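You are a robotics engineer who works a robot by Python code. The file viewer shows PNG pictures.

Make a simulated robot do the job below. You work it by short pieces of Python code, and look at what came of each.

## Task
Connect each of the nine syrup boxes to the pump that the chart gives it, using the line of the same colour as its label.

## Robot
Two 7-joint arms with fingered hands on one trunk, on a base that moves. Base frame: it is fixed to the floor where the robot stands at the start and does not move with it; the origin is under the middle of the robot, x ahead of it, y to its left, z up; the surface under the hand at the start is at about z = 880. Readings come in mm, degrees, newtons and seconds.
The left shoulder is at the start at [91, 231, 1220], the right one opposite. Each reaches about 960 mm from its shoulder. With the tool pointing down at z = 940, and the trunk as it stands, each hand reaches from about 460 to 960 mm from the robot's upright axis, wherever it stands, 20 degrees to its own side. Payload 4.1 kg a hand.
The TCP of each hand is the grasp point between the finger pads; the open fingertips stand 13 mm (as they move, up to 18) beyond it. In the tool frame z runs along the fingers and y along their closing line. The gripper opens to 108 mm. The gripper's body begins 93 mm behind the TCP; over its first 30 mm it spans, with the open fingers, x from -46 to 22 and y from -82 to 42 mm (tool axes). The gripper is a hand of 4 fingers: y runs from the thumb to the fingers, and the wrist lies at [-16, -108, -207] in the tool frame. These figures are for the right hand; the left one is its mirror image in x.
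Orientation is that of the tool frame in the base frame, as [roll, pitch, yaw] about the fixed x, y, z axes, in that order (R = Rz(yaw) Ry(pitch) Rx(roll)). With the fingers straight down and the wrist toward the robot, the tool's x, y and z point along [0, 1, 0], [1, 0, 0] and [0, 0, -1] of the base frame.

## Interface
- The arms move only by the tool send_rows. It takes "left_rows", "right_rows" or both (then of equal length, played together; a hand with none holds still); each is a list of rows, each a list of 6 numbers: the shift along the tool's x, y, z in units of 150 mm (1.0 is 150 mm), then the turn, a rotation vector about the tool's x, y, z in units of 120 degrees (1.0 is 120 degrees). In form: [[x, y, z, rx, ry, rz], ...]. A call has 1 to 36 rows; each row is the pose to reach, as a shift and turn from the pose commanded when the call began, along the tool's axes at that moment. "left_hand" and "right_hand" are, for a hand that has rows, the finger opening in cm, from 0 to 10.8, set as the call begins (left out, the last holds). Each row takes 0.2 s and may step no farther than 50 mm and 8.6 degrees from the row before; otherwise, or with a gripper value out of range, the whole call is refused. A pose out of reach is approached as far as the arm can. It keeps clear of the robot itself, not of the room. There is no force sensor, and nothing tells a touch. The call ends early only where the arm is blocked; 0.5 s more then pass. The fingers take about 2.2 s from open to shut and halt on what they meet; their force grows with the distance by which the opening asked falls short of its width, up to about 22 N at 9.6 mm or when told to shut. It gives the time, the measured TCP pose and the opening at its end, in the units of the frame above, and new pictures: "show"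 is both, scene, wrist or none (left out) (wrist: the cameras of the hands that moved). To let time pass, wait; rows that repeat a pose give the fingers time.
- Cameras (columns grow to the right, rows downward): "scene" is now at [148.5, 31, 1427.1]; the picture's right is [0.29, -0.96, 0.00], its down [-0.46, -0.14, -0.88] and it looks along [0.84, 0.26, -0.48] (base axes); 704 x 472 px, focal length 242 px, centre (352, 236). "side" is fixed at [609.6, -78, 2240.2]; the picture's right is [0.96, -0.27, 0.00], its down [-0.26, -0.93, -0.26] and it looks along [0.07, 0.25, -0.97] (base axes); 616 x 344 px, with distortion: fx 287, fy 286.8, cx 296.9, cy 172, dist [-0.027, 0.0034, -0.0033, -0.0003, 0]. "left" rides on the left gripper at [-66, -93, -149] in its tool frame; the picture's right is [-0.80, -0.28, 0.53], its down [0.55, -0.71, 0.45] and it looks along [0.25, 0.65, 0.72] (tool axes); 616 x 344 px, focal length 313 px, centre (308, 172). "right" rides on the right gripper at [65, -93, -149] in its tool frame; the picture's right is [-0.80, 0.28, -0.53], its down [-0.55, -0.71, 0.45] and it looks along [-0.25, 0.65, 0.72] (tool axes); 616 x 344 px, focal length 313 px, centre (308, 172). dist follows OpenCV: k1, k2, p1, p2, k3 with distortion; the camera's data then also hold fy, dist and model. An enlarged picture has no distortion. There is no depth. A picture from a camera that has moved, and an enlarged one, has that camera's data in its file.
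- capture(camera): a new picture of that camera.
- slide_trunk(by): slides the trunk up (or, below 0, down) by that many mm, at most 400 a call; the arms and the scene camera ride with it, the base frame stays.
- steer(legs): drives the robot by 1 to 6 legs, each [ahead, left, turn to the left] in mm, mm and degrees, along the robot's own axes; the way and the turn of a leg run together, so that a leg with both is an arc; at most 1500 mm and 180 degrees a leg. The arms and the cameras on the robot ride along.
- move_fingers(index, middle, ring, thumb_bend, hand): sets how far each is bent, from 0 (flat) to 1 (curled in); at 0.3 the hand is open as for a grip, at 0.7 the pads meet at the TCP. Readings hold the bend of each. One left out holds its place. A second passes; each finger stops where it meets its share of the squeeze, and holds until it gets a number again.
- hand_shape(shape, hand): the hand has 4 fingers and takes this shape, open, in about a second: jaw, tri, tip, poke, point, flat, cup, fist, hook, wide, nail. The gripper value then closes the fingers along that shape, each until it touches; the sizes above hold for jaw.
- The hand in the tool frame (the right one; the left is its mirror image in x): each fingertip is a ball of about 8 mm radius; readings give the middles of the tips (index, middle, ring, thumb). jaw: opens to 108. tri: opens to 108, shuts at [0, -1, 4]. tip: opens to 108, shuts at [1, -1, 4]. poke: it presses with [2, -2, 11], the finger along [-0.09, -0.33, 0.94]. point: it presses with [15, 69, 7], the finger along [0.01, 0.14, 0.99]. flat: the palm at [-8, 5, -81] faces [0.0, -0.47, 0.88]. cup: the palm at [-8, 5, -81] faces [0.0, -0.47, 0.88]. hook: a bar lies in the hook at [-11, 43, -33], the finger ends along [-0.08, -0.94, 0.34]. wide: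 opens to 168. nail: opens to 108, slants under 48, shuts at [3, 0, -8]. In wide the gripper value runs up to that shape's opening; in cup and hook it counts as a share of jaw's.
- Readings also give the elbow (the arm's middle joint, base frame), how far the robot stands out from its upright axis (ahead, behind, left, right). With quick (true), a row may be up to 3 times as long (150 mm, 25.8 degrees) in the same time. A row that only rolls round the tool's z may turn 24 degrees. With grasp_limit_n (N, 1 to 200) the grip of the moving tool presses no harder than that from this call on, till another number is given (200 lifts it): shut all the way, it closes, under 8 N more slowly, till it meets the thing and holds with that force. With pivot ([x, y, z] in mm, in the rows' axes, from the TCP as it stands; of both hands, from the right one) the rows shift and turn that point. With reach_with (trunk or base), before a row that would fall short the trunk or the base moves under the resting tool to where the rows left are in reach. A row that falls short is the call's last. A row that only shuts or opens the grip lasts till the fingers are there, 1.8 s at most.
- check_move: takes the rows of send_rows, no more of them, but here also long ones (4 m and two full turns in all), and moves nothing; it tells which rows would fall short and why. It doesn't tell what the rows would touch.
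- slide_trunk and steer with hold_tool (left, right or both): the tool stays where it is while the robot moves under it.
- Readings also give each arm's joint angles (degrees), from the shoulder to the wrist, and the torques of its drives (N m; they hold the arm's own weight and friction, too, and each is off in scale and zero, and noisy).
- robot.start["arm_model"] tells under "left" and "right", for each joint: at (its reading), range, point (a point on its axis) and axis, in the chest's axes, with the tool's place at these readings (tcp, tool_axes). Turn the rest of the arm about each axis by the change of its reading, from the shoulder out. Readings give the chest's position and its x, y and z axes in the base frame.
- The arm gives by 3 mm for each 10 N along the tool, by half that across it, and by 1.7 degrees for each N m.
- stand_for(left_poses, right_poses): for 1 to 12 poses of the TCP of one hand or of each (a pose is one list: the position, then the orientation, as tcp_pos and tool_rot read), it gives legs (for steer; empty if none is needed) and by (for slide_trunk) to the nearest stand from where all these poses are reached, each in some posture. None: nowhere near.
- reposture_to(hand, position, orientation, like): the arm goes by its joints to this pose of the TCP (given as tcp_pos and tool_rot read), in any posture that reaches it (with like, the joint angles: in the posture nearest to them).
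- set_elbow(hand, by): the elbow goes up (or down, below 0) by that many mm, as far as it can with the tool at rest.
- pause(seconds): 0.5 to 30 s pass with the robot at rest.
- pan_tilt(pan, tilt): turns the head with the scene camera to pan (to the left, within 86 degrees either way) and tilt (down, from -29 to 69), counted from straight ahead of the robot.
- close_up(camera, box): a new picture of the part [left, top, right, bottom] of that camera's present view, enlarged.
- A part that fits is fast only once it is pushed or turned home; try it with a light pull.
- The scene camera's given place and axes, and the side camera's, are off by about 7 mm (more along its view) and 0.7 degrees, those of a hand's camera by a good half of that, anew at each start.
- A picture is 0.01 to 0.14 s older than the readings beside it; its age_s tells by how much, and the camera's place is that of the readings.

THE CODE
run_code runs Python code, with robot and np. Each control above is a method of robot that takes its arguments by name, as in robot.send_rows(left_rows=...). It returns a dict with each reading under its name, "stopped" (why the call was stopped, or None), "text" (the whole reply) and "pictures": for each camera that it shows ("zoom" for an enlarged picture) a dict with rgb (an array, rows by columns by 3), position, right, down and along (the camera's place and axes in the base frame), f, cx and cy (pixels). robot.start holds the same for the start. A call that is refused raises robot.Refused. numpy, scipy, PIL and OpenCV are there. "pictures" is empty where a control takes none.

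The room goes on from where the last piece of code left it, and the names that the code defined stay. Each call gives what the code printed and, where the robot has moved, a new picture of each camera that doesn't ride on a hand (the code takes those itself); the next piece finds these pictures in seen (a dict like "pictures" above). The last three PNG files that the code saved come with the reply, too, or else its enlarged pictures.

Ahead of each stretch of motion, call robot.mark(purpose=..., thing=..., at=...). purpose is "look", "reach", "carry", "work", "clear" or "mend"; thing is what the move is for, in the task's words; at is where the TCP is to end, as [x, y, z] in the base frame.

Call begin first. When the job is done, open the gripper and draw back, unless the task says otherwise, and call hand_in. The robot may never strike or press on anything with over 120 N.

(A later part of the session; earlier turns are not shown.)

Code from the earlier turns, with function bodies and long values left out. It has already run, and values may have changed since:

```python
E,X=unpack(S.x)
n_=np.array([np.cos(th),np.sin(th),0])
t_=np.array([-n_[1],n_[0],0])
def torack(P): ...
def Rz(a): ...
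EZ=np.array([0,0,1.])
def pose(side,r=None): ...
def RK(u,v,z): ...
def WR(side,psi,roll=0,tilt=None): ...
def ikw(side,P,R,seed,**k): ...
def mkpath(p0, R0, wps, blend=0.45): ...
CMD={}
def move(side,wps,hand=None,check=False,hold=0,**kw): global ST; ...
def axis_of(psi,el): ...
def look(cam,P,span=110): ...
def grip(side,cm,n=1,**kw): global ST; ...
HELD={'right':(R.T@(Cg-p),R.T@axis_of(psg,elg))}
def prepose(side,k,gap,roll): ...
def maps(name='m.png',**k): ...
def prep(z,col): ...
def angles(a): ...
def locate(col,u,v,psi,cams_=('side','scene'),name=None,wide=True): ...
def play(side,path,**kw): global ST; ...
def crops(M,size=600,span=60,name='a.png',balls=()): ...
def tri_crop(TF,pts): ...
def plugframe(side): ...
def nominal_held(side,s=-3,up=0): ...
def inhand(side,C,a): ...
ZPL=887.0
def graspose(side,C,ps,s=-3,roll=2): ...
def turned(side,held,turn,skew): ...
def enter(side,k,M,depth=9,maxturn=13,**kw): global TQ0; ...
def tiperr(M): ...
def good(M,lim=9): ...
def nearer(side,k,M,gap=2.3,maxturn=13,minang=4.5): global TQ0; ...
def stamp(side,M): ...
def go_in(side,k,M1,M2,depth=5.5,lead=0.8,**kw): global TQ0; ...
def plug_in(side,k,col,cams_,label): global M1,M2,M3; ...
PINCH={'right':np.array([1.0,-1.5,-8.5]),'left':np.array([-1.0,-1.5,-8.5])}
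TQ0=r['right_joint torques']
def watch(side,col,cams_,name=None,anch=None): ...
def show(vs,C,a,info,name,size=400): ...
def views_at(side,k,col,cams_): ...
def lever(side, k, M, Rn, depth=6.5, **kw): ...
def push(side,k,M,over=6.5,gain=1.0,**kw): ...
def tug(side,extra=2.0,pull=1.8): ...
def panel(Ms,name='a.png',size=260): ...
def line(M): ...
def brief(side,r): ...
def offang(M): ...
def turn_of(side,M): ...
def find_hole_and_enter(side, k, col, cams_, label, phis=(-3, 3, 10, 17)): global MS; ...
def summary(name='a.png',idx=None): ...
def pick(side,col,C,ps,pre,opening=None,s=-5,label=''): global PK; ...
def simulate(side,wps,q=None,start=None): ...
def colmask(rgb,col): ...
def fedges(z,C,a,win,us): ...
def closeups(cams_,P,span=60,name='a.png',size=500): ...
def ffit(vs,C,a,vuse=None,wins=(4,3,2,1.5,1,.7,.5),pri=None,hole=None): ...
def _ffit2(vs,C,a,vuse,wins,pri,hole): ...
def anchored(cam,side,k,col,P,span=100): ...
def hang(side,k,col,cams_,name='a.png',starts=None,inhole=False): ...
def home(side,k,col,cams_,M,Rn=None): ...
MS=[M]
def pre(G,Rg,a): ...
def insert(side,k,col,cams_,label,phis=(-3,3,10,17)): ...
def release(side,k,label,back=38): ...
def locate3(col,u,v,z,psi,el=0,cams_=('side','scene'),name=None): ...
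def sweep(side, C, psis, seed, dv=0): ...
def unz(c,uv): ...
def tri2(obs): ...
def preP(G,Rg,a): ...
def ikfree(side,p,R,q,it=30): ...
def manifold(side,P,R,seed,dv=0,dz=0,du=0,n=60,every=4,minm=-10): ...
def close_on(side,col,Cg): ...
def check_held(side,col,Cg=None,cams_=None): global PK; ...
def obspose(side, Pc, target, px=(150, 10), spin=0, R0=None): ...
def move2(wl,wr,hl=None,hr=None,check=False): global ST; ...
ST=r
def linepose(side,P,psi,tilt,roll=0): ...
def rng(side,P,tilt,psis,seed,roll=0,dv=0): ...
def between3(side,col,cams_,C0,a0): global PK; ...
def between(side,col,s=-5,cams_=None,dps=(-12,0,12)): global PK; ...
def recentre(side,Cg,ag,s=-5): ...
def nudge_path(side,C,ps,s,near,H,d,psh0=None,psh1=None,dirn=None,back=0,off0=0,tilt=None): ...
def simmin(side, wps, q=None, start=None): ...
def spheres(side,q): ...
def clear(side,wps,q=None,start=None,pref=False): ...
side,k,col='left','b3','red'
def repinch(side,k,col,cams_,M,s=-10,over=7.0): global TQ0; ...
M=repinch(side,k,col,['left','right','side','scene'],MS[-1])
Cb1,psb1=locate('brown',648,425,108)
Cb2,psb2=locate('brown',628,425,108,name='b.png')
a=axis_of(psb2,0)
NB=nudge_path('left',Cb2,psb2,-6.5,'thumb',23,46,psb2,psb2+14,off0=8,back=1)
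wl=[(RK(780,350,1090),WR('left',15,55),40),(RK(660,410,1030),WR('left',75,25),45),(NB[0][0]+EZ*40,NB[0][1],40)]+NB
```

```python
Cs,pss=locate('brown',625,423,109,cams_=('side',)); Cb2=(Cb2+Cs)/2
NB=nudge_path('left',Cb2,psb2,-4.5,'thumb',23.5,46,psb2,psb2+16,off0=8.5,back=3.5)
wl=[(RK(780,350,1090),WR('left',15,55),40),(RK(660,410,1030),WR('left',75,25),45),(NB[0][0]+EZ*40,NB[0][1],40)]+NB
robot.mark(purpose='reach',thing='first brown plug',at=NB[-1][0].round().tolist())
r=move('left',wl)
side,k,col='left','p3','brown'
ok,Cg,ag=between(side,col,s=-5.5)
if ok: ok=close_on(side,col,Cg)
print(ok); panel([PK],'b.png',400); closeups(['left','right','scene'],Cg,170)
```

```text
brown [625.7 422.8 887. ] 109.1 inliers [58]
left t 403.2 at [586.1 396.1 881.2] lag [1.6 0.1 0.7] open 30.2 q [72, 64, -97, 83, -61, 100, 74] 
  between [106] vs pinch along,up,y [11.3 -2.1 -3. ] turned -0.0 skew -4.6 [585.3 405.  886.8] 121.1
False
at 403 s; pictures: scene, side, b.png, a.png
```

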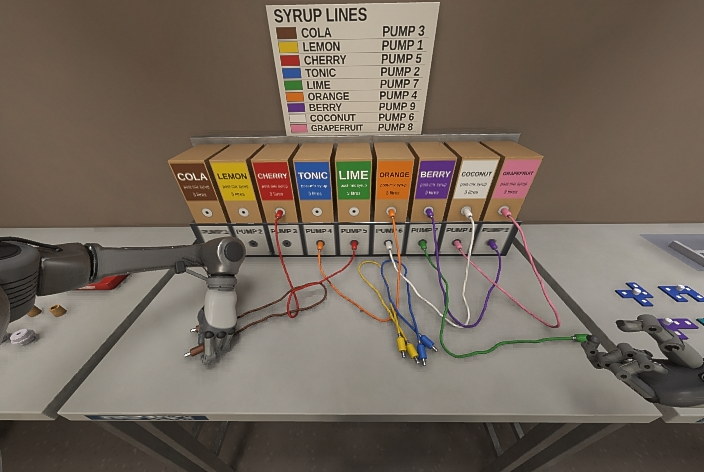

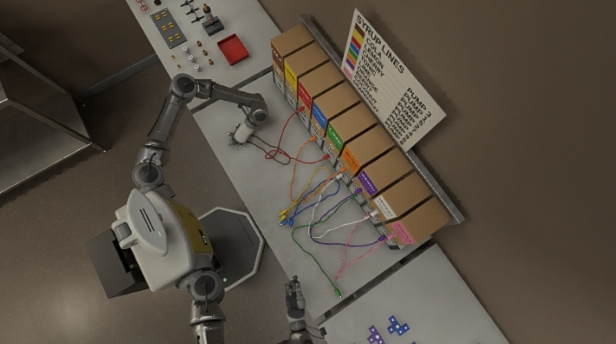

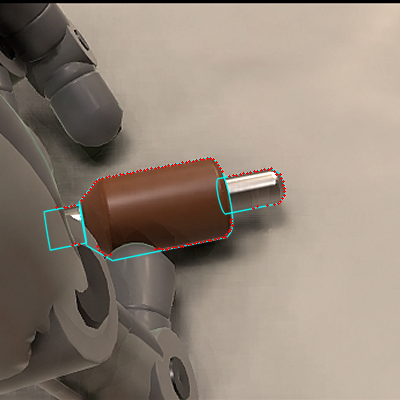

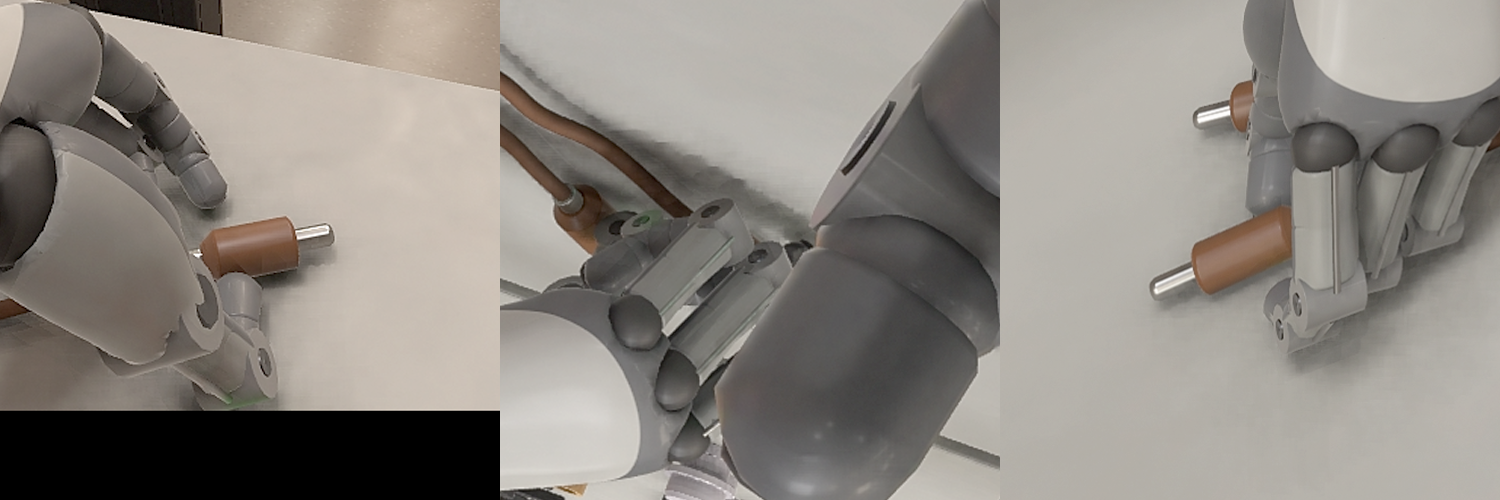

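```python
def recentre(side,Cg,ag,s=-6.5):
    p0,R0=CMD[side]; p,R=pose(side); A,U=plugframe(side); a0=R@A; a0[2]=0; a0/=np.linalg.norm(a0)
    d=Cg+ag*s-(p+R@PINCH[side]); d[2]=0; al=d@a0; lat=d-a0*al; lat-=R[:,1]*2.0
    ps=angles(ag)[0]-angles(a0)[0]; ps=(ps+180)%360-180; Rn=Rz(ps*0.6)@R0
    Pn=p0+R0@PINCH[side]+a0*al+lat*0.8-Rn@PINCH[side]
    return move(side,[(p0+lat*0.7+a0*al*0.3+EZ*1.5,R0,9),(Pn,Rn,9)])
recentre(side,Cg,ag,s=-7); ok=close_on(side,col,Cg); panel([PK],'b.png',400)
Pi,Ri=prepose(side,k,8,52)
wc=[(RK(595,400,950),WR(side,112,8),28),(RK(665,385,1020),WR(side,60,40),42),(RK(775,312,970),WR(side,15,52),38),(Pi-n_*42,Ri,32),(Pi,Ri,20)]
clear(side,wc+[(Pi+n_*24,Ri,14)]); r=move(side,wc+[(Pi+n_*28,Ri,14)],check=True)
if ok and 'every row is in reach' in r['text']:
    robot.mark(purpose='carry',thing='brown plug to pump 3',at=Pi.round().tolist())
    r=move(side,wc)
    M=insert(side,k,col,['left','right','side','scene'],'brown plug into pump 3',phis=(-3,3,10,17,24))
```

```text
left t 403.9 at [585.5 402.1 881.5] lag [0.6 0.3 1. ] open 29.7 q [72, 64, -97, 83, -62, 101, 72] 
left t 406.2 at [585.3 401.6 882.1] lag [ 0.3 -0.1  1.6] open 14.0 q [72, 64, -97, 83, -62, 101, 72] 
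   tips [-1.7, 13.4, -8.7] [-0.6, -13.9, -9.3]
  held [84] vs pinch along,up,y [ 5.6 -3.   2.9] turned -0.0 skew -3.2
margin 11 q [78, 59, -87, 75, -87, 50, -33] | rack clearance,row,part (5, 23, 7) | table (46, 0, 9)
25 every row is in reach
left fingertips at the last pose, as now bent (base frame): [[790.0, 527.0, 928.0], [748.0, 536.0, 968.0], [731.0, 527.0, 969.0], [795.0, 511.0, 950.0]]
left t 411.4 at [884.7 261.8 934.8] lag [ 0.7 -0.1  0.7] open 13.6 q [78, 62, -86, 81, -91, 50, -27] 
left t 412.4 at [891.4 256.5 932.9] lag [ 0.1  0.4 -0.3] open 14.3 q [78, 61, -86, 80, -91, 50, -28] 
   tips [[-1.7, 13.4, -8.7], [-0.6, -13.9, -9.3]] force [ 0.8 -1.1  0.1]
left t 413.9 at [898.3 257.3 933.5] lag [-1.1  1.4 -0.2] open 15.0 q [78, 60, -86, 78, -90, 50, -29] 
   tips [[-1.7, 13.4, -8.7], [-0.5, -14.1, -10.5]] force [ 5.5  1.2 -0.6]
left t 415.6 at [910.2 258.1 935.5] lag [-6.   0.1  0.5] open 15.2 q [78, 58, -85, 74, -88, 51, -32] 
   tips [[-2.2, 12.6, -8.3], [-0.5, -14.1, -10.5]] force [23.4  2.  -0.2]
left t 416.9 at [908.6 257.8 935.9] lag [ 1.2 -0.1  0.9] open 13.4 q [78, 59, -85, 76, -89, 51, -31] 
   tips [[-3.4, 13.4, -7.5], [-1.0, -12.8, -9.9]] force [-1.8 -0.1 -0.3]
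   ['left:p3/62', 'right:p3/70', 'side:p3/49', 'scene:b4/72'] | tip [-10.2   5.8   0.9] yaw,pitch [4.5 2.3] inl [101, 98, 41, 34] vs pinch along,up,y [3.  0.8 4.9] turned 5.0 skew -2.3
   ['left:p3/63', 'right:p3/62', 'side:p3/44', 'scene:b4/72'] | tip [-2.   0.1 -0.4] yaw,pitch [4.8 2.3] inl [101, 94, 31, 40] vs pinch along,up,y [4.4 0.7 3.9] turned 5.1 skew -2.0
   ['left:p3/58', 'right:p3/59', 'side:p3/41', 'scene:b4/72'] | tip [4.1 0.1 0.3] yaw,pitch [4.1 2.7] inl [62, 70, 28, 34] vs pinch along,up,y [3.6 0.3 3.8] turned 5.0 skew -2.7
   ['left:p3/45', 'right:p3/50', 'side:p3/32', 'scene:b4/72'] | tip [14.  -0.1 -0. ] yaw,pitch [-0.4 -0.1] inl [56, 70, 19, 28] vs pinch along,up,y [1.6 0.8 5.5] turned -0.4 skew -3.5
   ['left:p3/42', 'right:p3/53', 'side:p3/36', 'scene:b4/72'] | tip [13.9 -0.   0. ] yaw,pitch [-0.2 -0. ] inl [57, 74, 18, 29] vs pinch along,up,y [3.2 0.7 5.8] turned -0.3 skew -3.2
SEATED
at 417 s; pictures: scene, side, b.png, a.png
```

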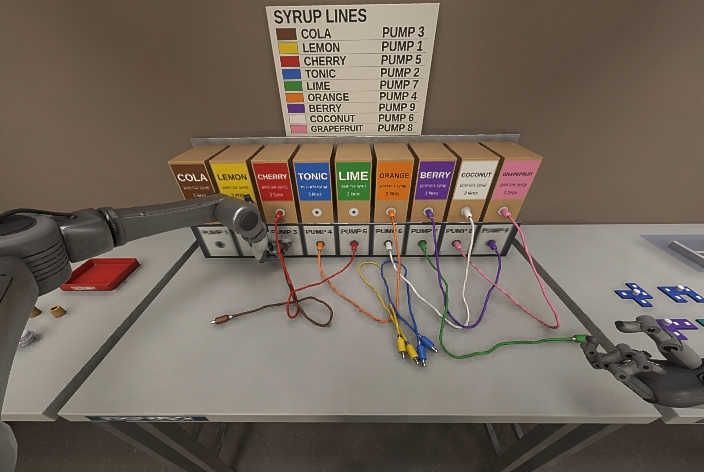

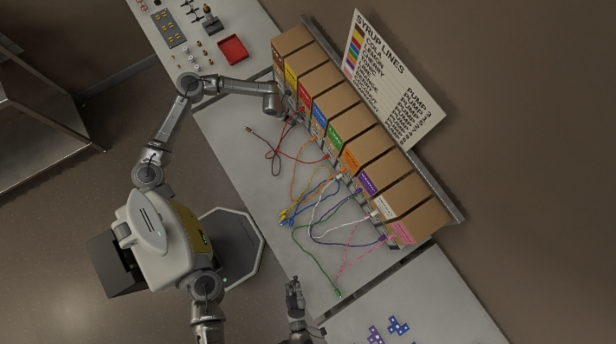

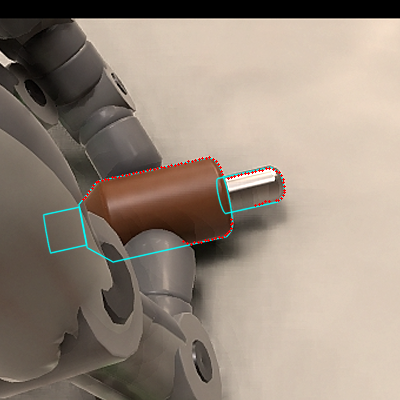

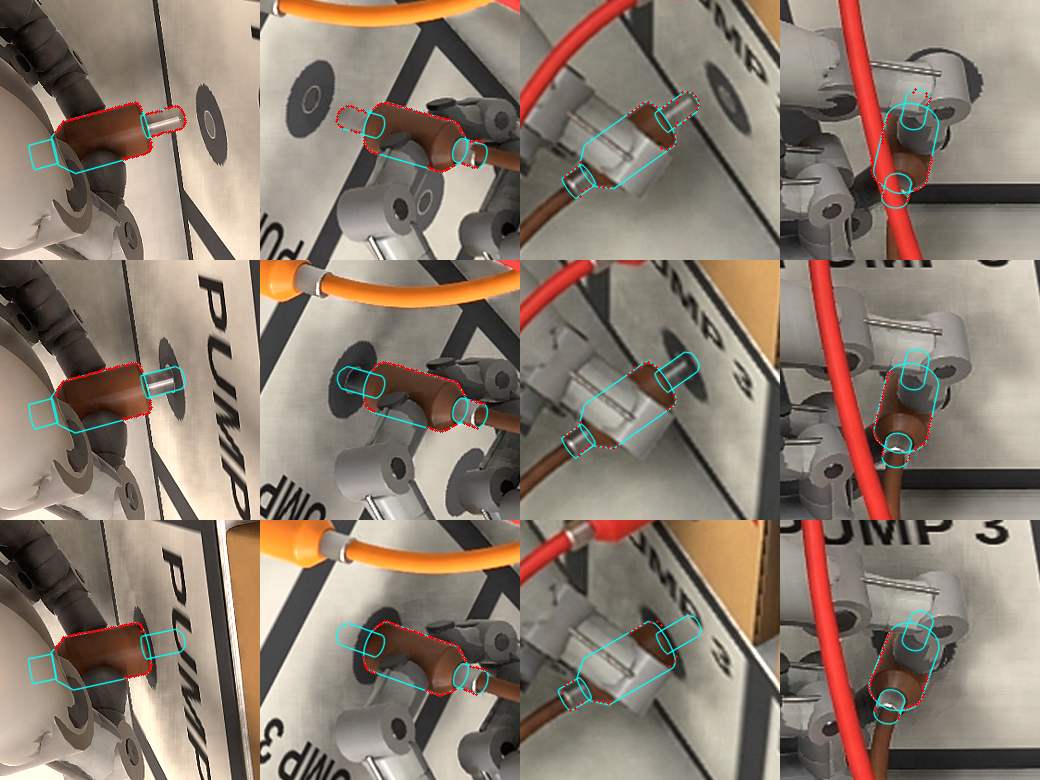

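```python
release('left','p3','brown plug in pump 3')
maps(u=(440,935))
closeups(['scene','side','right'],RK(720,220,ZPL+20),260)
```

```text
left t 418.4 at [908.2 259.6 933.6] lag [ 0.8  1.7 -1.4] open 30.2 q [78, 59, -85, 76, -89, 51, -31] 
   tips [-1.2, 21.4, -8.3] [-0.1, -23.2, -8.4]
left t 419.4 at [888.  281.7 955.5] lag [ 0.7 -1.  -0.3] open 29.0 q [79, 65, -87, 81, -87, 51, -31]
at 419 s; pictures: scene, side, m.png, a.png
```

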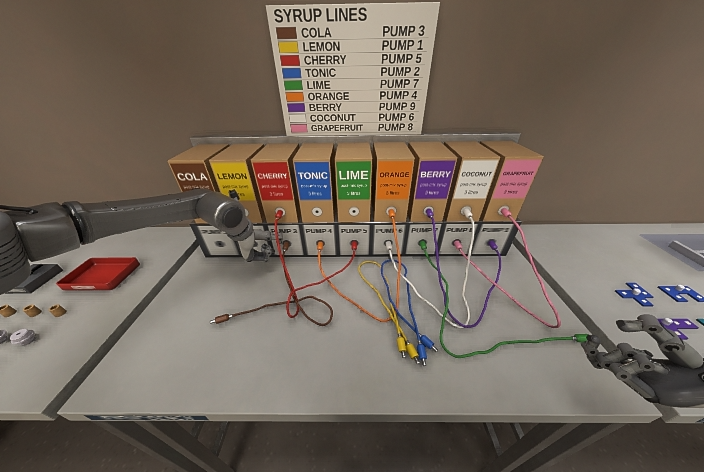

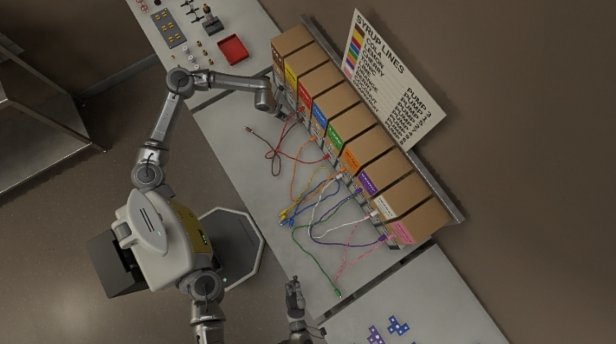

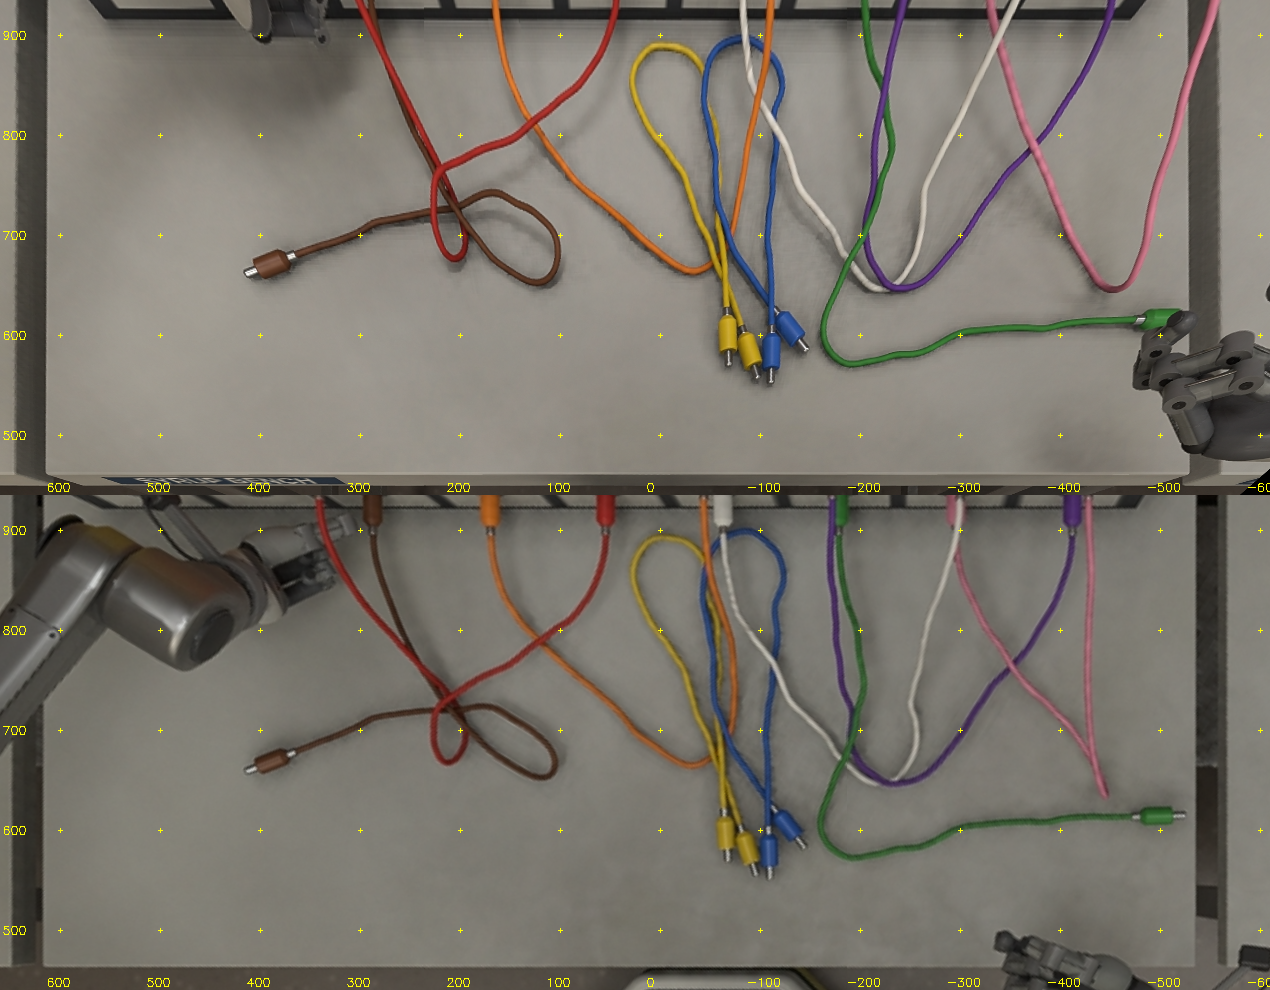

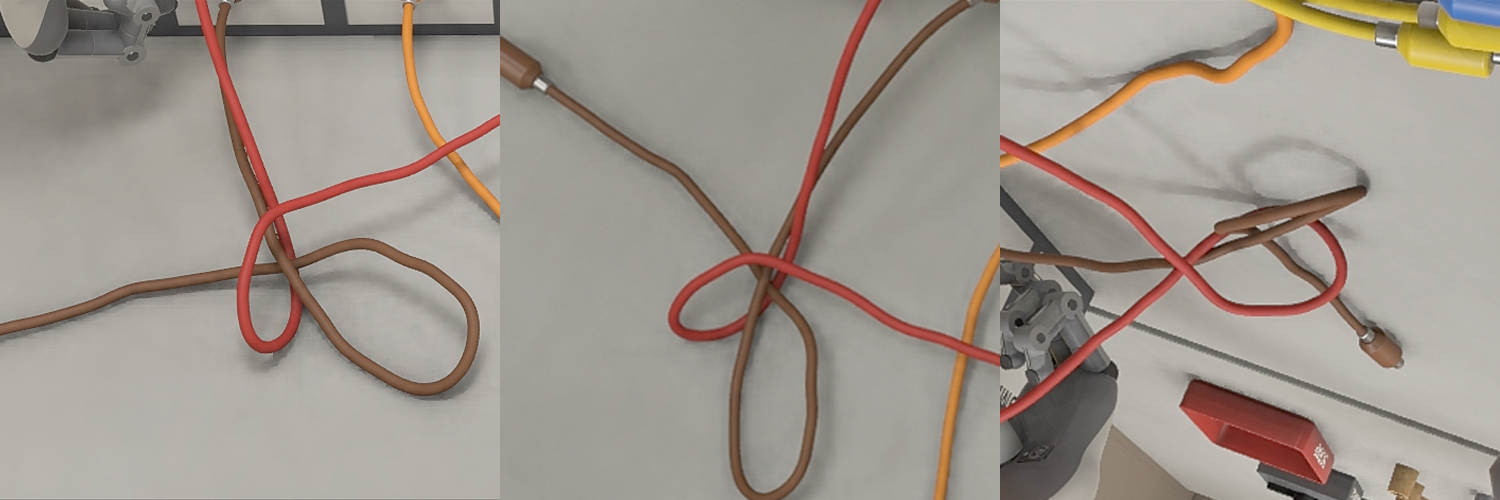

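```python
side,k,col='left','b1','brown'
Cb1,psb1=locate('brown',671,388,110,name='b.png'); a=axis_of(psb1,0)
G,Rg=graspose(side,Cb1,psb1,s=-7,roll=0)
wl=[(RK(800,325,990),WR(side,12,48),35),(RK(700,375,985),WR(side,70,20),42),(G+EZ*50-a*8,Rg,40),(G+EZ*19,Rg,20),(G,Rg,7)]
q=clear(side,wl); r=move(side,wl,check=True)
HELD[side]=turned(side,nominal_held(side,-6,-1.5),0,-3)
for roll in(80,95,110):
    Pi,Ri=prepose(side,k,7,roll)
    wc=[(RK(640,450,925),WR(side,113,15),30),(RK(570,590,1020),WR(side,100,55),42),(RK(720,535,1075),WR(side,25,roll),45),(Pi-n_*50,Ri,40),(Pi+n_*24,Ri,20)]
    print(roll,len(mkpath(G,Rg,wc)),end=' '); q2=clear(side,wc,q=q,start=(G,Rg)); print([np.round(x[0]).tolist() for x in spheres(side,q2)[:7:2]])
```

```text
brown [670.  386.6 887.1] 111.7 inliers [66, 137]
margin 4 q [78, 50, -101, 64, -66, 108, 57] | rack clearance,row,part (30, 17, 0) | table (33, 22, 9)
23 every row is in reach
left fingertips at the last pose, as now bent (base frame): [[515.0, 544.0, 888.0], [555.0, 536.0, 919.0], [571.0, 523.0, 917.0], [552.0, 571.0, 888.0]]
80 27 margin 9 q [85, 73, -117, 54, -6, 59, -96] | rack clearance,row,part (17, 26, 9) | table (40, 0, 9)
[[763.0, 667.0, 1152.0], [792.0, 630.0, 1197.0], [663.0, 642.0, 1197.0], [468.0, 568.0, 1268.0]]
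95 27 margin -13 q [94, 65, -154, 55, 41, 70, -116] | rack clearance,row,part (16, 26, 9) | table (40, 0, 9)
[[747.0, 672.0, 1110.0], [792.0, 661.0, 1156.0], [668.0, 630.0, 1178.0], [504.0, 531.0, 1287.0]]
110 28 margin -215 q [259, 167, -362, 30, 88, 97, -109] | rack clearance,row,part (27, 27, 9) | table (40, 0, 9)
[[741.0, 678.0, 1059.0], [781.0, 675.0, 1111.0], [669.0, 609.0, 1111.0], [511.0, 476.0, 1187.0]]
at 419 s; pictures: scene, side, b.png
```

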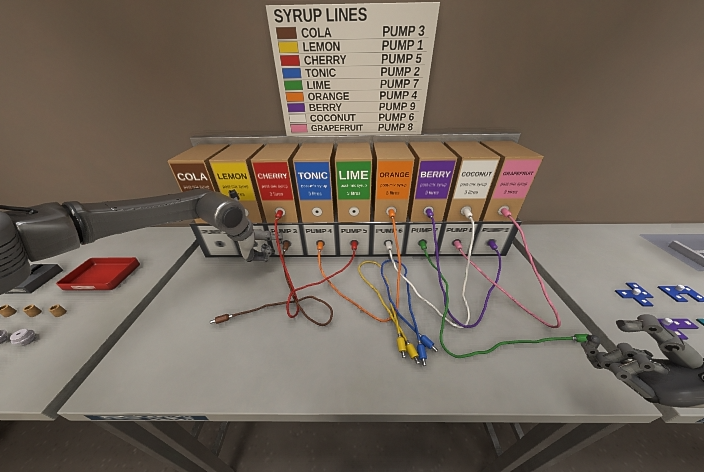

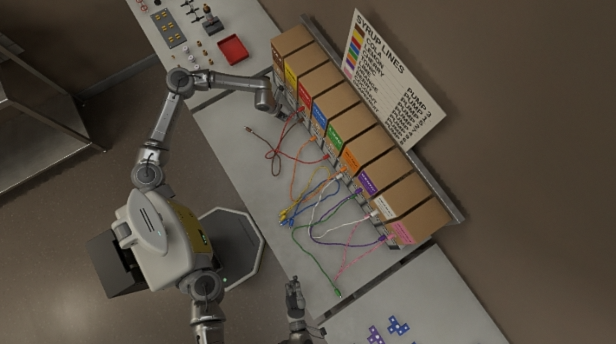

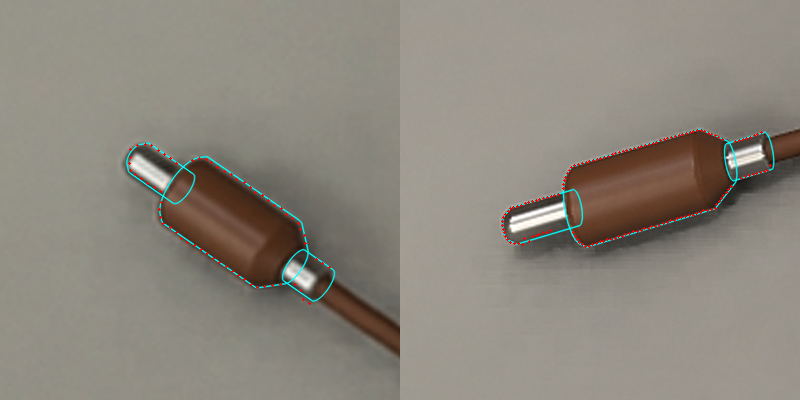

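```python
for tilt,dps in((32,0),(32,8)):
    G,Rg=graspose(side,Cb1,psb1+dps,s=-7,roll=0)
    for m,qq,el in manifold(side,G,Rg,q,minm=-2,every=3):
        S=spheres(side,np.array(qq,float)); print(dps,m,qq,el,'clear',round(min(922-x[0]-r for x,r in S[:5])))
```

```text
0 4 [97, 42, -143, 67, -37, 90, 44] [589, 400, 1275] clear 41
0 12 [93, 45, -135, 67, -43, 93, 48] [584, 418, 1261] clear 44
0 18 [90, 47, -127, 66, -49, 97, 51] [578, 434, 1244] clear 40
0 15 [86, 49, -118, 65, -55, 100, 53] [573, 448, 1227] clear 36
0 11 [82, 50, -109, 65, -61, 104, 55] [567, 459, 1209] clear 35
0 7 [78, 50, -101, 64, -66, 108, 57] [561, 468, 1189] clear 33
0 7 [78, 50, -101, 64, -66, 108, 57] [561, 468, 1189] clear 33
0 3 [73, 51, -92, 64, -72, 112, 59] [555, 474, 1169] clear 36
0 -1 [69, 50, -83, 64, -77, 116, 60] [550, 479, 1149] clear 34
8 4 [95, 44, -143, 65, -33, 91, 48] [586, 411, 1267] clear 43
8 13 [92, 46, -134, 64, -39, 94, 51] [581, 428, 1253] clear 37
8 18 [88, 48, -126, 63, -45, 97, 54] [575, 442, 1237] clear 36
8 15 [84, 49, -117, 62, -51, 100, 57] [569, 455, 1220] clear 33
8 11 [80, 50, -108, 62, -57, 104, 59] [564, 465, 1202] clear 33
8 7 [76, 51, -100, 61, -62, 108, 61] [558, 473, 1183] clear 32
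8 7 [76, 51, -100, 61, -62, 108, 61] [558, 473, 1183] clear 32
8 4 [72, 51, -91, 61, -68, 111, 63] [552, 478, 1164] clear 31
8 0 [68, 50, -82, 60, -73, 115, 64] [547, 482, 1144] clear 28
at 419 s; pictures: none, as the robot has not moved
```

```python
G,Rg=graspose(side,Cb1,psb1,s=-7,roll=0)
robot.mark(purpose='reach',thing='second brown plug',at=G.round().tolist())
r=move(side,wl)
ok,Cg,ag=between(side,col,s=-6.5)
if ok: ok=close_on(side,col,Cg)
print(ok); panel([PK],'b.png',400)
if ok:
    Pi,Ri=prepose(side,k,7,84)
    wc=[(RK(640,450,925),WR(side,113,15),28),(RK(570,590,1020),WR(side,100,55),38),(RK(720,535,1075),WR(side,25,84),45),(Pi-n_*50,Ri,40),(Pi,Ri,20)]
    clear(side,wc+[(Pi+n_*24,Ri,14)]); r=move(side,wc+[(Pi+n_*28,Ri,14)],check=True)
    if 'every row is in reach' in r['text']:
        robot.mark(purpose='carry',thing='brown plug to the COLA box',at=Pi.round().tolist())
        r=move(side,wc)
        M=insert(side,k,col,['left','right','side','scene'],'brown plug into the COLA box',phis=(-3,3,10,17,24))
```

```text
left t 424.3 at [670.7 383.7 882.6] lag [0.8 0.7 2. ] open 29.3 q [83, 50, -111, 66, -59, 103, 56] 
  between [103] vs pinch along,up,y [ 7.  -3.4  1.2] turned -0.1 skew -0.3 [669.7 386.9 886.9] 111.5
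left t 426.0 at [670.6 384.  882.2] lag [0.7 1.1 1.6] open 14.1 q [83, 50, -111, 66, -59, 103, 56] 
   tips [-1.3, 14.8, -7.2] [-1.4, -13.9, -8.5]
  held [91] vs pinch along,up,y [ 7.6 -3.   3.6] turned 0.5 skew -1.7
True
margin 5 q [93, 71, -137, 57, 15, 59, -107] | rack clearance,row,part (18, 27, 9) | table (39, 0, 9)
28 every row is in reach
left fingertips at the last pose, as now bent (base frame): [[727.0, 736.0, 1043.0], [683.0, 759.0, 1068.0], [665.0, 751.0, 1071.0], [728.0, 733.0, 1072.0]]
left t 431.7 at [ 884.6  484.4 1056.2] lag [ 0.5 -0.4 -1.2] open 13.2 q [86, 78, -119, 63, -1, 56, -100] 
left t 433.6 at [ 891.9  471.3 1057. ] lag [-0.2 -0.   0.1] open 12.6 q [86, 78, -119, 63, -2, 54, -99] 
   tips [[-2.4, 14.0, -8.0], [-1.4, -13.9, -8.5]] force [-0.6  0.2  0.3]
left t 435.4 at [ 898.9  470.  1056. ] lag [0.1 1.1 0. ] open 12.8 q [86, 76, -118, 62, -1, 55, -99] 
   tips [[-2.4, 14.0, -8.0], [-1.4, -13.9, -8.5]] force [1.2 0.4 0.2]
left t 437.6 at [ 898.6  482.8 1061.6] lag [-1.8  0.3  2.2] open 12.2 q [85, 76, -118, 59, -1, 57, -99] 
   tips [[-3.4, 12.8, -8.3], [-1.8, -12.0, -9.8]] force [ 4.1  4.  -1.5]
left t 439.3 at [ 910.4  481.6 1061.2] lag [-6.4 -1.5  1.1] open 12.6 q [84, 73, -118, 54, 0, 60, -99] 
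   tips [[-2.5, 12.6, -9.1], [-1.8, -12.0, -9.8]] force [22.4  6.5 -1. ]
left t 440.6 at [ 909.8  482.8 1060.5] lag [ 2.1 -0.4  0.4] open 12.1 q [86, 74, -120, 56, 1, 58, -100] 
   tips [[-3.5, 13.0, -7.2], [-1.8, -12.0, -9.8]] force [-3.4  3.5  0.2]
   ['left:b1/72', 'right:b1/72', 'side:p1/47', 'scene:b1/72'] | tip [-10.7  13.4   0.5] yaw,pitch [17.1  4. ] inl [101, 75, 58, 55] vs pinch along,up,y [4.7 3.8 2.7] turned 17.6 skew -4.2
   ['left:b1/66', 'right:b1/66', 'side:p1/48', 'scene:b1/46'] | tip [-3.7  1.6  0.6] yaw,pitch [21.3  5.3] inl [102, 75, 58, 61] vs pinch along,up,y [5.3 2.9 4. ] turned 21.8 skew -4.9
   ['left:b1/63', 'right:b1/60', 'side:b1/30', 'scene:p1/54'] | tip [1.8 0.6 0.1] yaw,pitch [24.3  6. ] inl [62, 51, 42, 42] vs pinch along,up,y [4.5 1.9 3.7] turned 24.9 skew -5.4
   ['left:b1/64', 'right:b1/66', 'side:p1/45', 'scene:b1/50'] | tip [3.7 0.4 0.1] yaw,pitch [1.2 1.5] inl [56, 56, 44, 57] vs pinch along,up,y [ 4.  -0.2  6.9] turned 1.5 skew -3.2
   ['left:b1/54', 'right:b1/57', 'side:b1/32', 'scene:b1/42'] | tip [13.7 -0.   0.1] yaw,pitch [-0.2  0.2] inl [45, 55, 43, 57] vs pinch along,up,y [2.1 1.4 6.1] turned -0.1 skew -2.5
   ['left:b1/54', 'right:b1/56', 'side:b1/32', 'scene:b1/43'] | tip [13.6  0.3  0.2] yaw,pitch [1.  0.8] inl [55, 55, 41, 50] vs pinch along,up,y [ 2.7 -0.   5.3] turned 1.2 skew -2.7
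SEATED
at 441 s; pictures: scene, side, b.png, a.png
```

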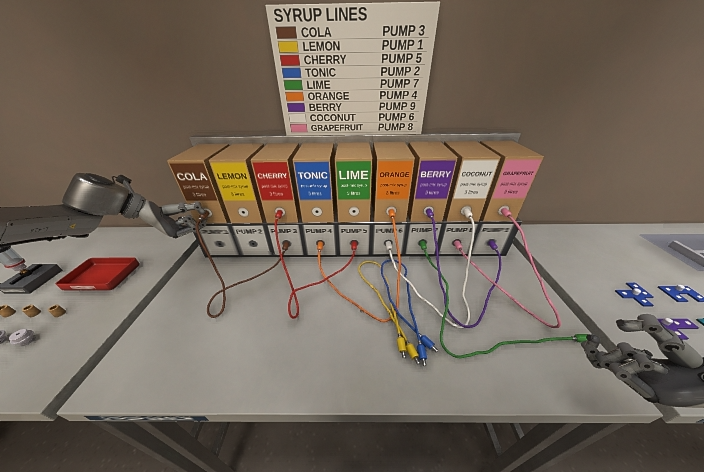

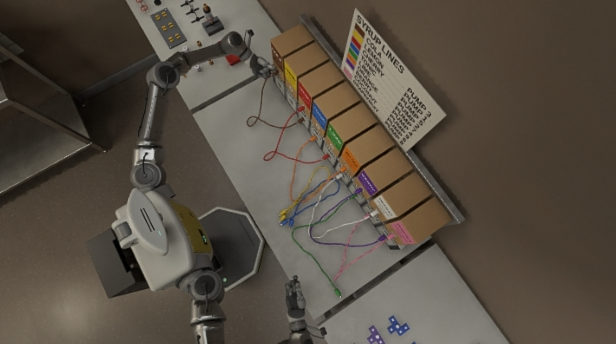

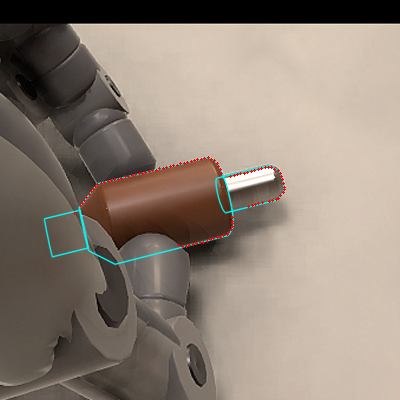

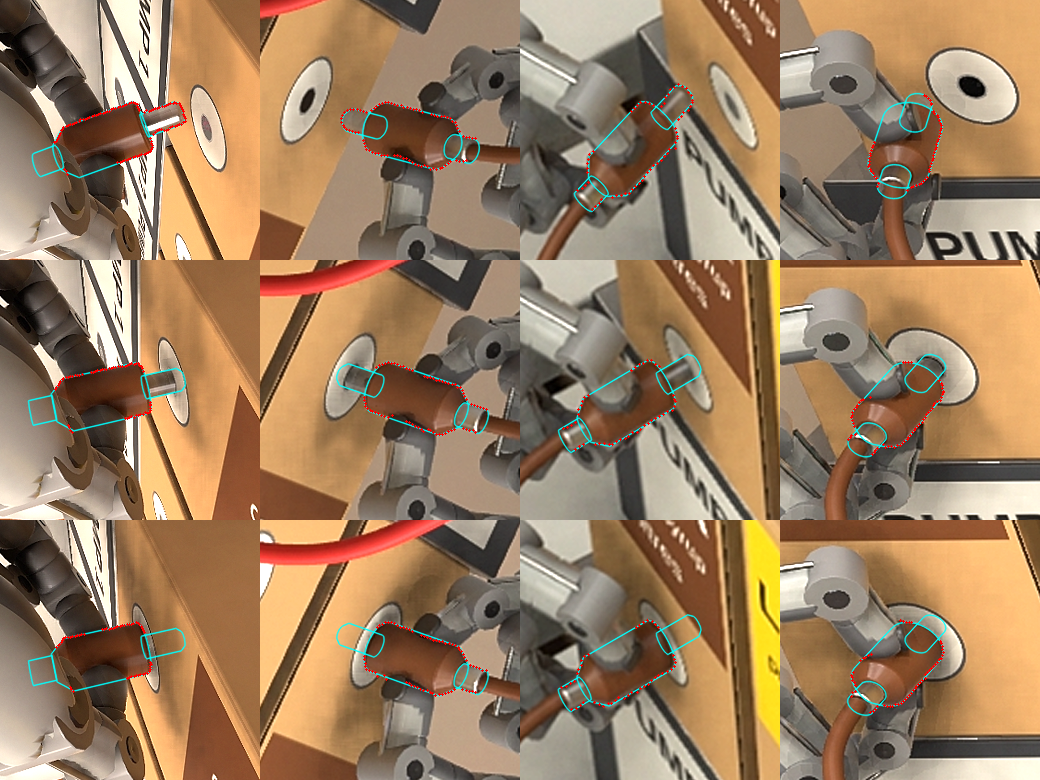

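```python
release('left','b1','brown plug in the COLA box')
maps(u=(440,935))
HP={}
for nm,col,u,v,ps in(('Y1','yellow',600,-66,180),('Y2','yellow',586,-89,-160),('A','blue',583,-110,178),('B','blue',605,-131,-140)):
    C,a=locate3(col,u,v,888,ps,0,name='c.png'); HP[nm]=(C,angles(a)[0])
closeups(['scene','side','right'],RK(640,-90,ZPL),200)
def scan(side,C,psis,seed,roll=0,tilt=32,dv=0):
    q=np.array(seed,float); out=[]
    for ps in psis:
        R=WR(side,ps,roll,tilt); P=C-t_*dv-R@PINCH[side]; q,e,m,el=ikw(side,P,R,q,it=50); out.append('%d:%s(q7 %d)'%(ps,round(m) if e<0.5 else 'x',q[6]))
    print(side,dv,roll,' '.join(out[-6:]))
for dv in(0,-100,150,270):
    scan('left',RK(600,-40,889),range(0,201,12),[85,30,-100,110,-110,80,10],dv=dv)
    scan('right',RK(600,-40,889),range(0,-217,-12),[92,50,-110,100,-110,90,15],dv=dv)
```

```text
left t 442.1 at [ 908.2  482.7 1060.5] lag [ 0.5 -0.4  0.4] open 29.5 q [86, 74, -120, 56, 1, 59, -100] 
   tips [-1.2, 22.4, -7.1] [-0.7, -22.4, -9.3]
left t 443.0 at [ 886.6  517.2 1064.7] lag [-0.9  2.1  0.4] open 29.5 q [85, 77, -120, 56, 0, 62, -101] 
yellow [597.3 -66.4 889.2] [-175.3  -11.1] inliers [69, 156]
yellow [582.5 -88.1 887.4] [-158.8   -8.1] inliers [75, 160]
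blue [ 579.3 -109.   890.5] [-178.7   -8.5] inliers [73, 152]
blue [ 604.8 -127.8  887.4] [-137.9   -5.9] inliers [78, 150]
left 0 0 132:26(q7 100) 144:34(q7 109) 156:44(q7 118) 168:47(q7 125) 180:43(q7 129) 192:35(q7 128)
right 0 0 -156:40(q7 112) -168:49(q7 119) -180:47(q7 125) -192:43(q7 129) -204:38(q7 130) -216:29(q7 124)
left -100 0 132:28(q7 99) 144:35(q7 107) 156:43(q7 114) 168:50(q7 121) 180:45(q7 127) 192:41(q7 129)
right -100 0 -156:43(q7 116) -168:49(q7 123) -180:44(q7 128) -192:38(q7 129) -204:29(q7 123) -216:27(q7 106)
left 150 0 132:x(q7 92) 144:6(q7 107) 156:19(q7 122) 168:27(q7 131) 180:34(q7 136) 192:34(q7 131)
right 150 0 -156:32(q7 100) -168:38(q7 107) -180:46(q7 114) -192:50(q7 119) -204:45(q7 124) -216:39(q7 127)
left 270 0 132:x(q7 96) 144:x(q7 105) 156:x(q7 114) 168:x(q7 120) 180:5(q7 139) 192:16(q7 156)
right 270 0 -156:24(q7 87) -168:29(q7 94) -180:35(q7 101) -192:42(q7 107) -204:51(q7 112) -216:50(q7 117)
at 443 s; pictures: scene, side, m.png, c.png, a.png
```

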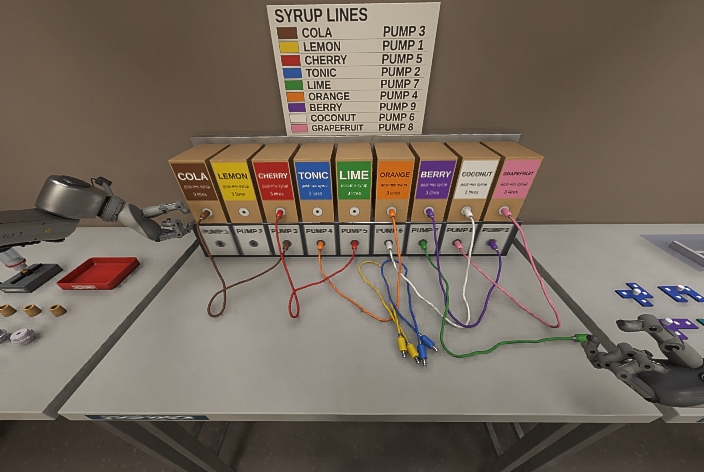

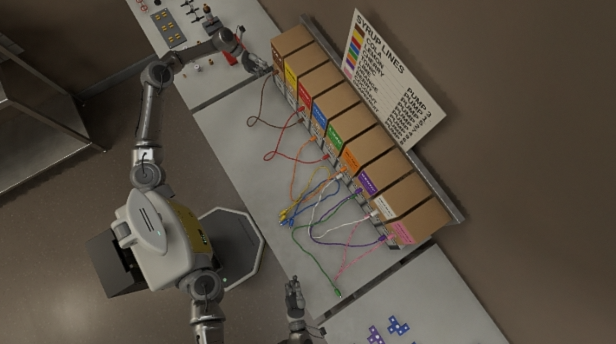

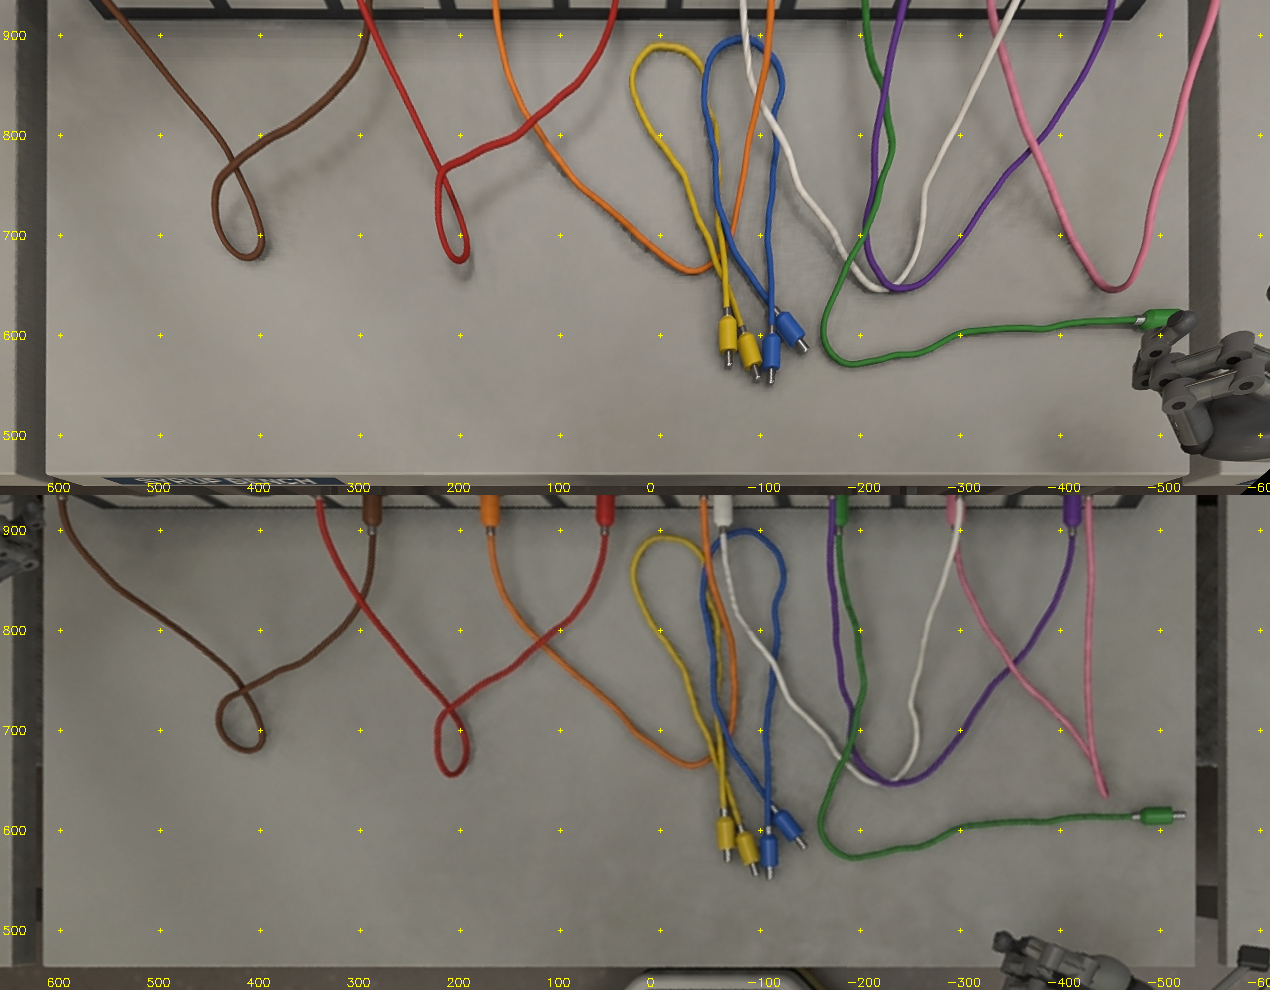

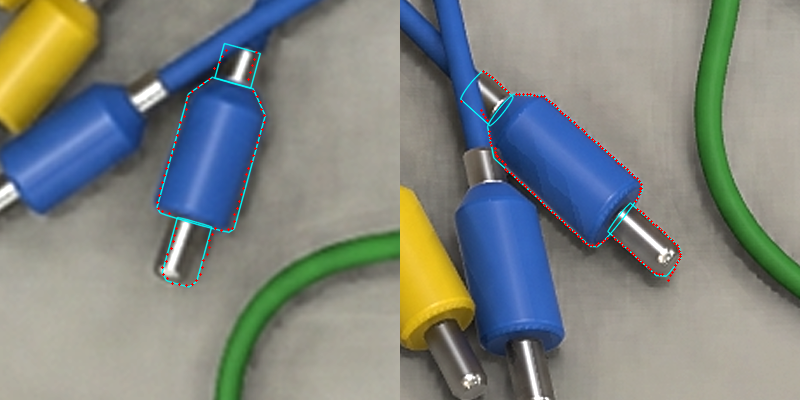

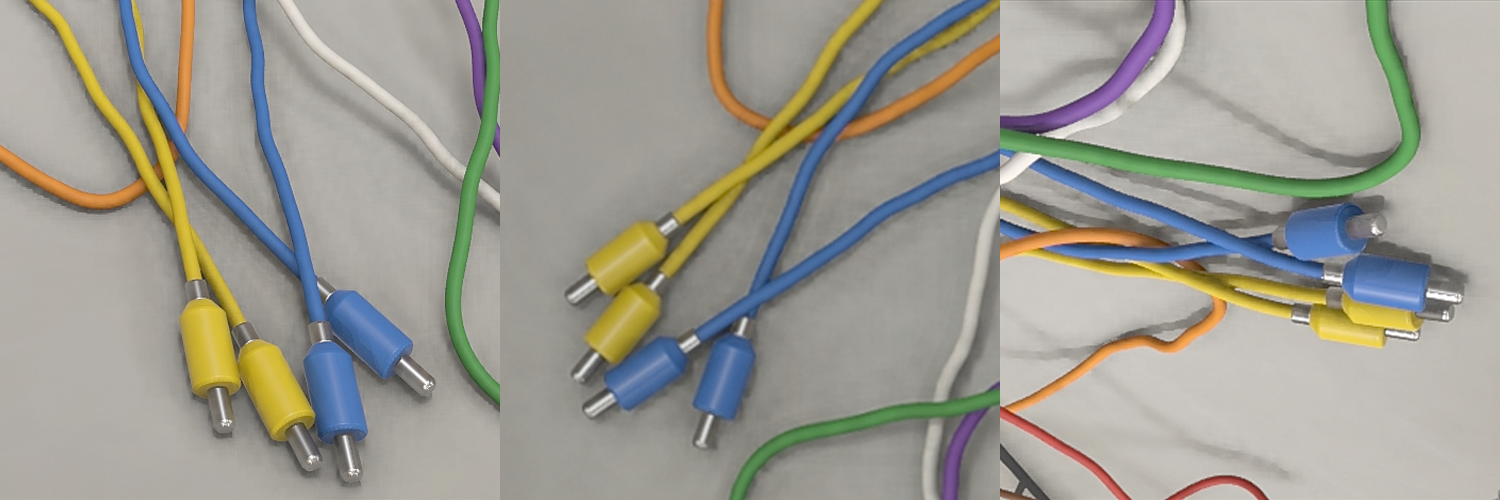

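```python
side,k,col='left','p1','yellow'
C,ps=HP['Y1']; ps+=360
NY=nudge_path(side,C,ps,-5.5,'index',24.5,56,ps,161,off0=10,back=2,tilt=25)
wl=[(RK(760,530,1110),WR(side,25,65),45),(RK(600,300,1080),WR(side,100,20),48),(RK(570,20,1000),WR(side,165,-10,27),48),(NY[0][0]+EZ*30,NY[0][1],35)]
q=clear(side,wl+NY); clear(side,wl+NY,pref=True); print(len(mkpath(*CMD[side],wl)),len(mkpath(*CMD[side],wl+NY)))
r=move(side,[(p,R,s*1.5) for p,R,s in wl+NY],check=True)
print([np.round(x[0]).tolist() for x in spheres(side,q)])
```

```text
margin 3 q [101, 25, -131, 86, 3, 49, 90] | rack clearance,row,part (65, 0, 9) | table (38, 38, 9)
margin 16 q [83, 31, -102, 78, -35, 59, 116] | rack clearance,row,part (65, 0, 9) | table (38, 38, 9)
28 39
36 every row is in reach
left fingertips at the last pose, as now bent (base frame): [[586.0, 143.0, 888.0], [616.0, 169.0, 923.0], [636.0, 171.0, 923.0], [591.0, 189.0, 888.0]]
[[742.0, 113.0, 1025.0], [742.0, 132.0, 1013.0], [740.0, 58.0, 1061.0], [740.0, 37.0, 1074.0], [707.0, 172.0, 1115.0], [673.0, 230.0, 1204.0], [611.0, 282.0, 1279.0], [642.0, 76.0, 1043.0], [687.0, 21.0, 1016.0], [640.0, -37.0, 962.0]]
at 443 s; pictures: scene, side
```

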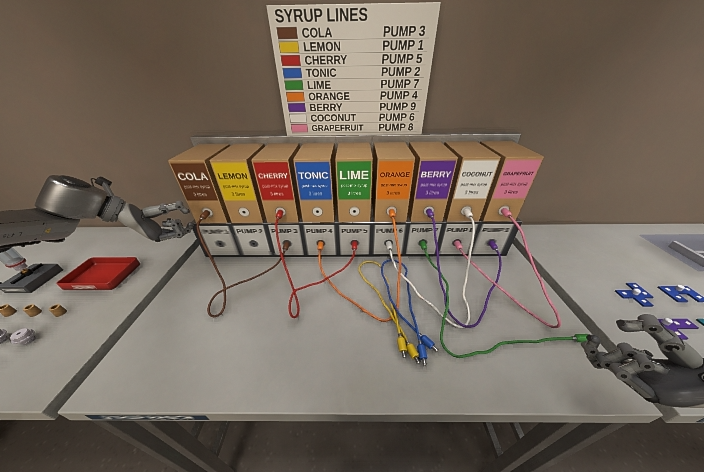

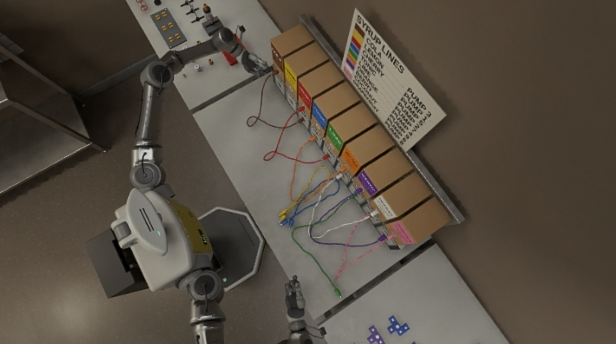

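```python
robot.mark(purpose='reach',thing='first yellow plug',at=NY[-1][0].round().tolist())
r=move(side,wl)
if not r['stopped']:
    vs=[prep(look('left',C,90),col)]; a=axis_of(ps,-11)
    C2,a2,inl,info=ffit(vs,C,a,pri=[(EZ,C,0.4),(EZ,None,0.2)],wins=(4,3,2,1.5,1,.7,.5)); print('hand camera',torack(C2-C).round(1),np.round(angles(a2),1),inl)
    if inl[0]>70 and np.linalg.norm(C2-C)<3.5: C=(C+C2)/2
    NY=nudge_path(side,C,ps,-5.5,'index',24.5,56,ps,161,off0=10,back=2,tilt=25)
    r=move(side,NY)
    ok,Cg,ag=between(side,col,s=-6)
    panel([PK],'b.png',400); closeups(['left','right','scene'],Cg,170); print(ok)
```

```text
left t 449.6 at [601.6 -59.1 941. ] lag [-0.1  1.  -0.7] open 29.5 q [85, 41, -106, 101, -7, 26, 104] 
hand camera [-0.1  0.3 -0. ] [-176.4   -8. ] [76]
left t 452.4 at [609.4 -10.6 882.5] lag [ 0.7 -0.   2.4] open 29.5 q [94, 29, -119, 83, -15, 51, 103] 
  between [132] vs pinch along,up,y [ 4.9 -2.8  8.3] turned 6.9 skew -16.4 [605.5 -16.5 887.2] 144.9
False
at 453 s; pictures: scene, side, b.png, a.png
```

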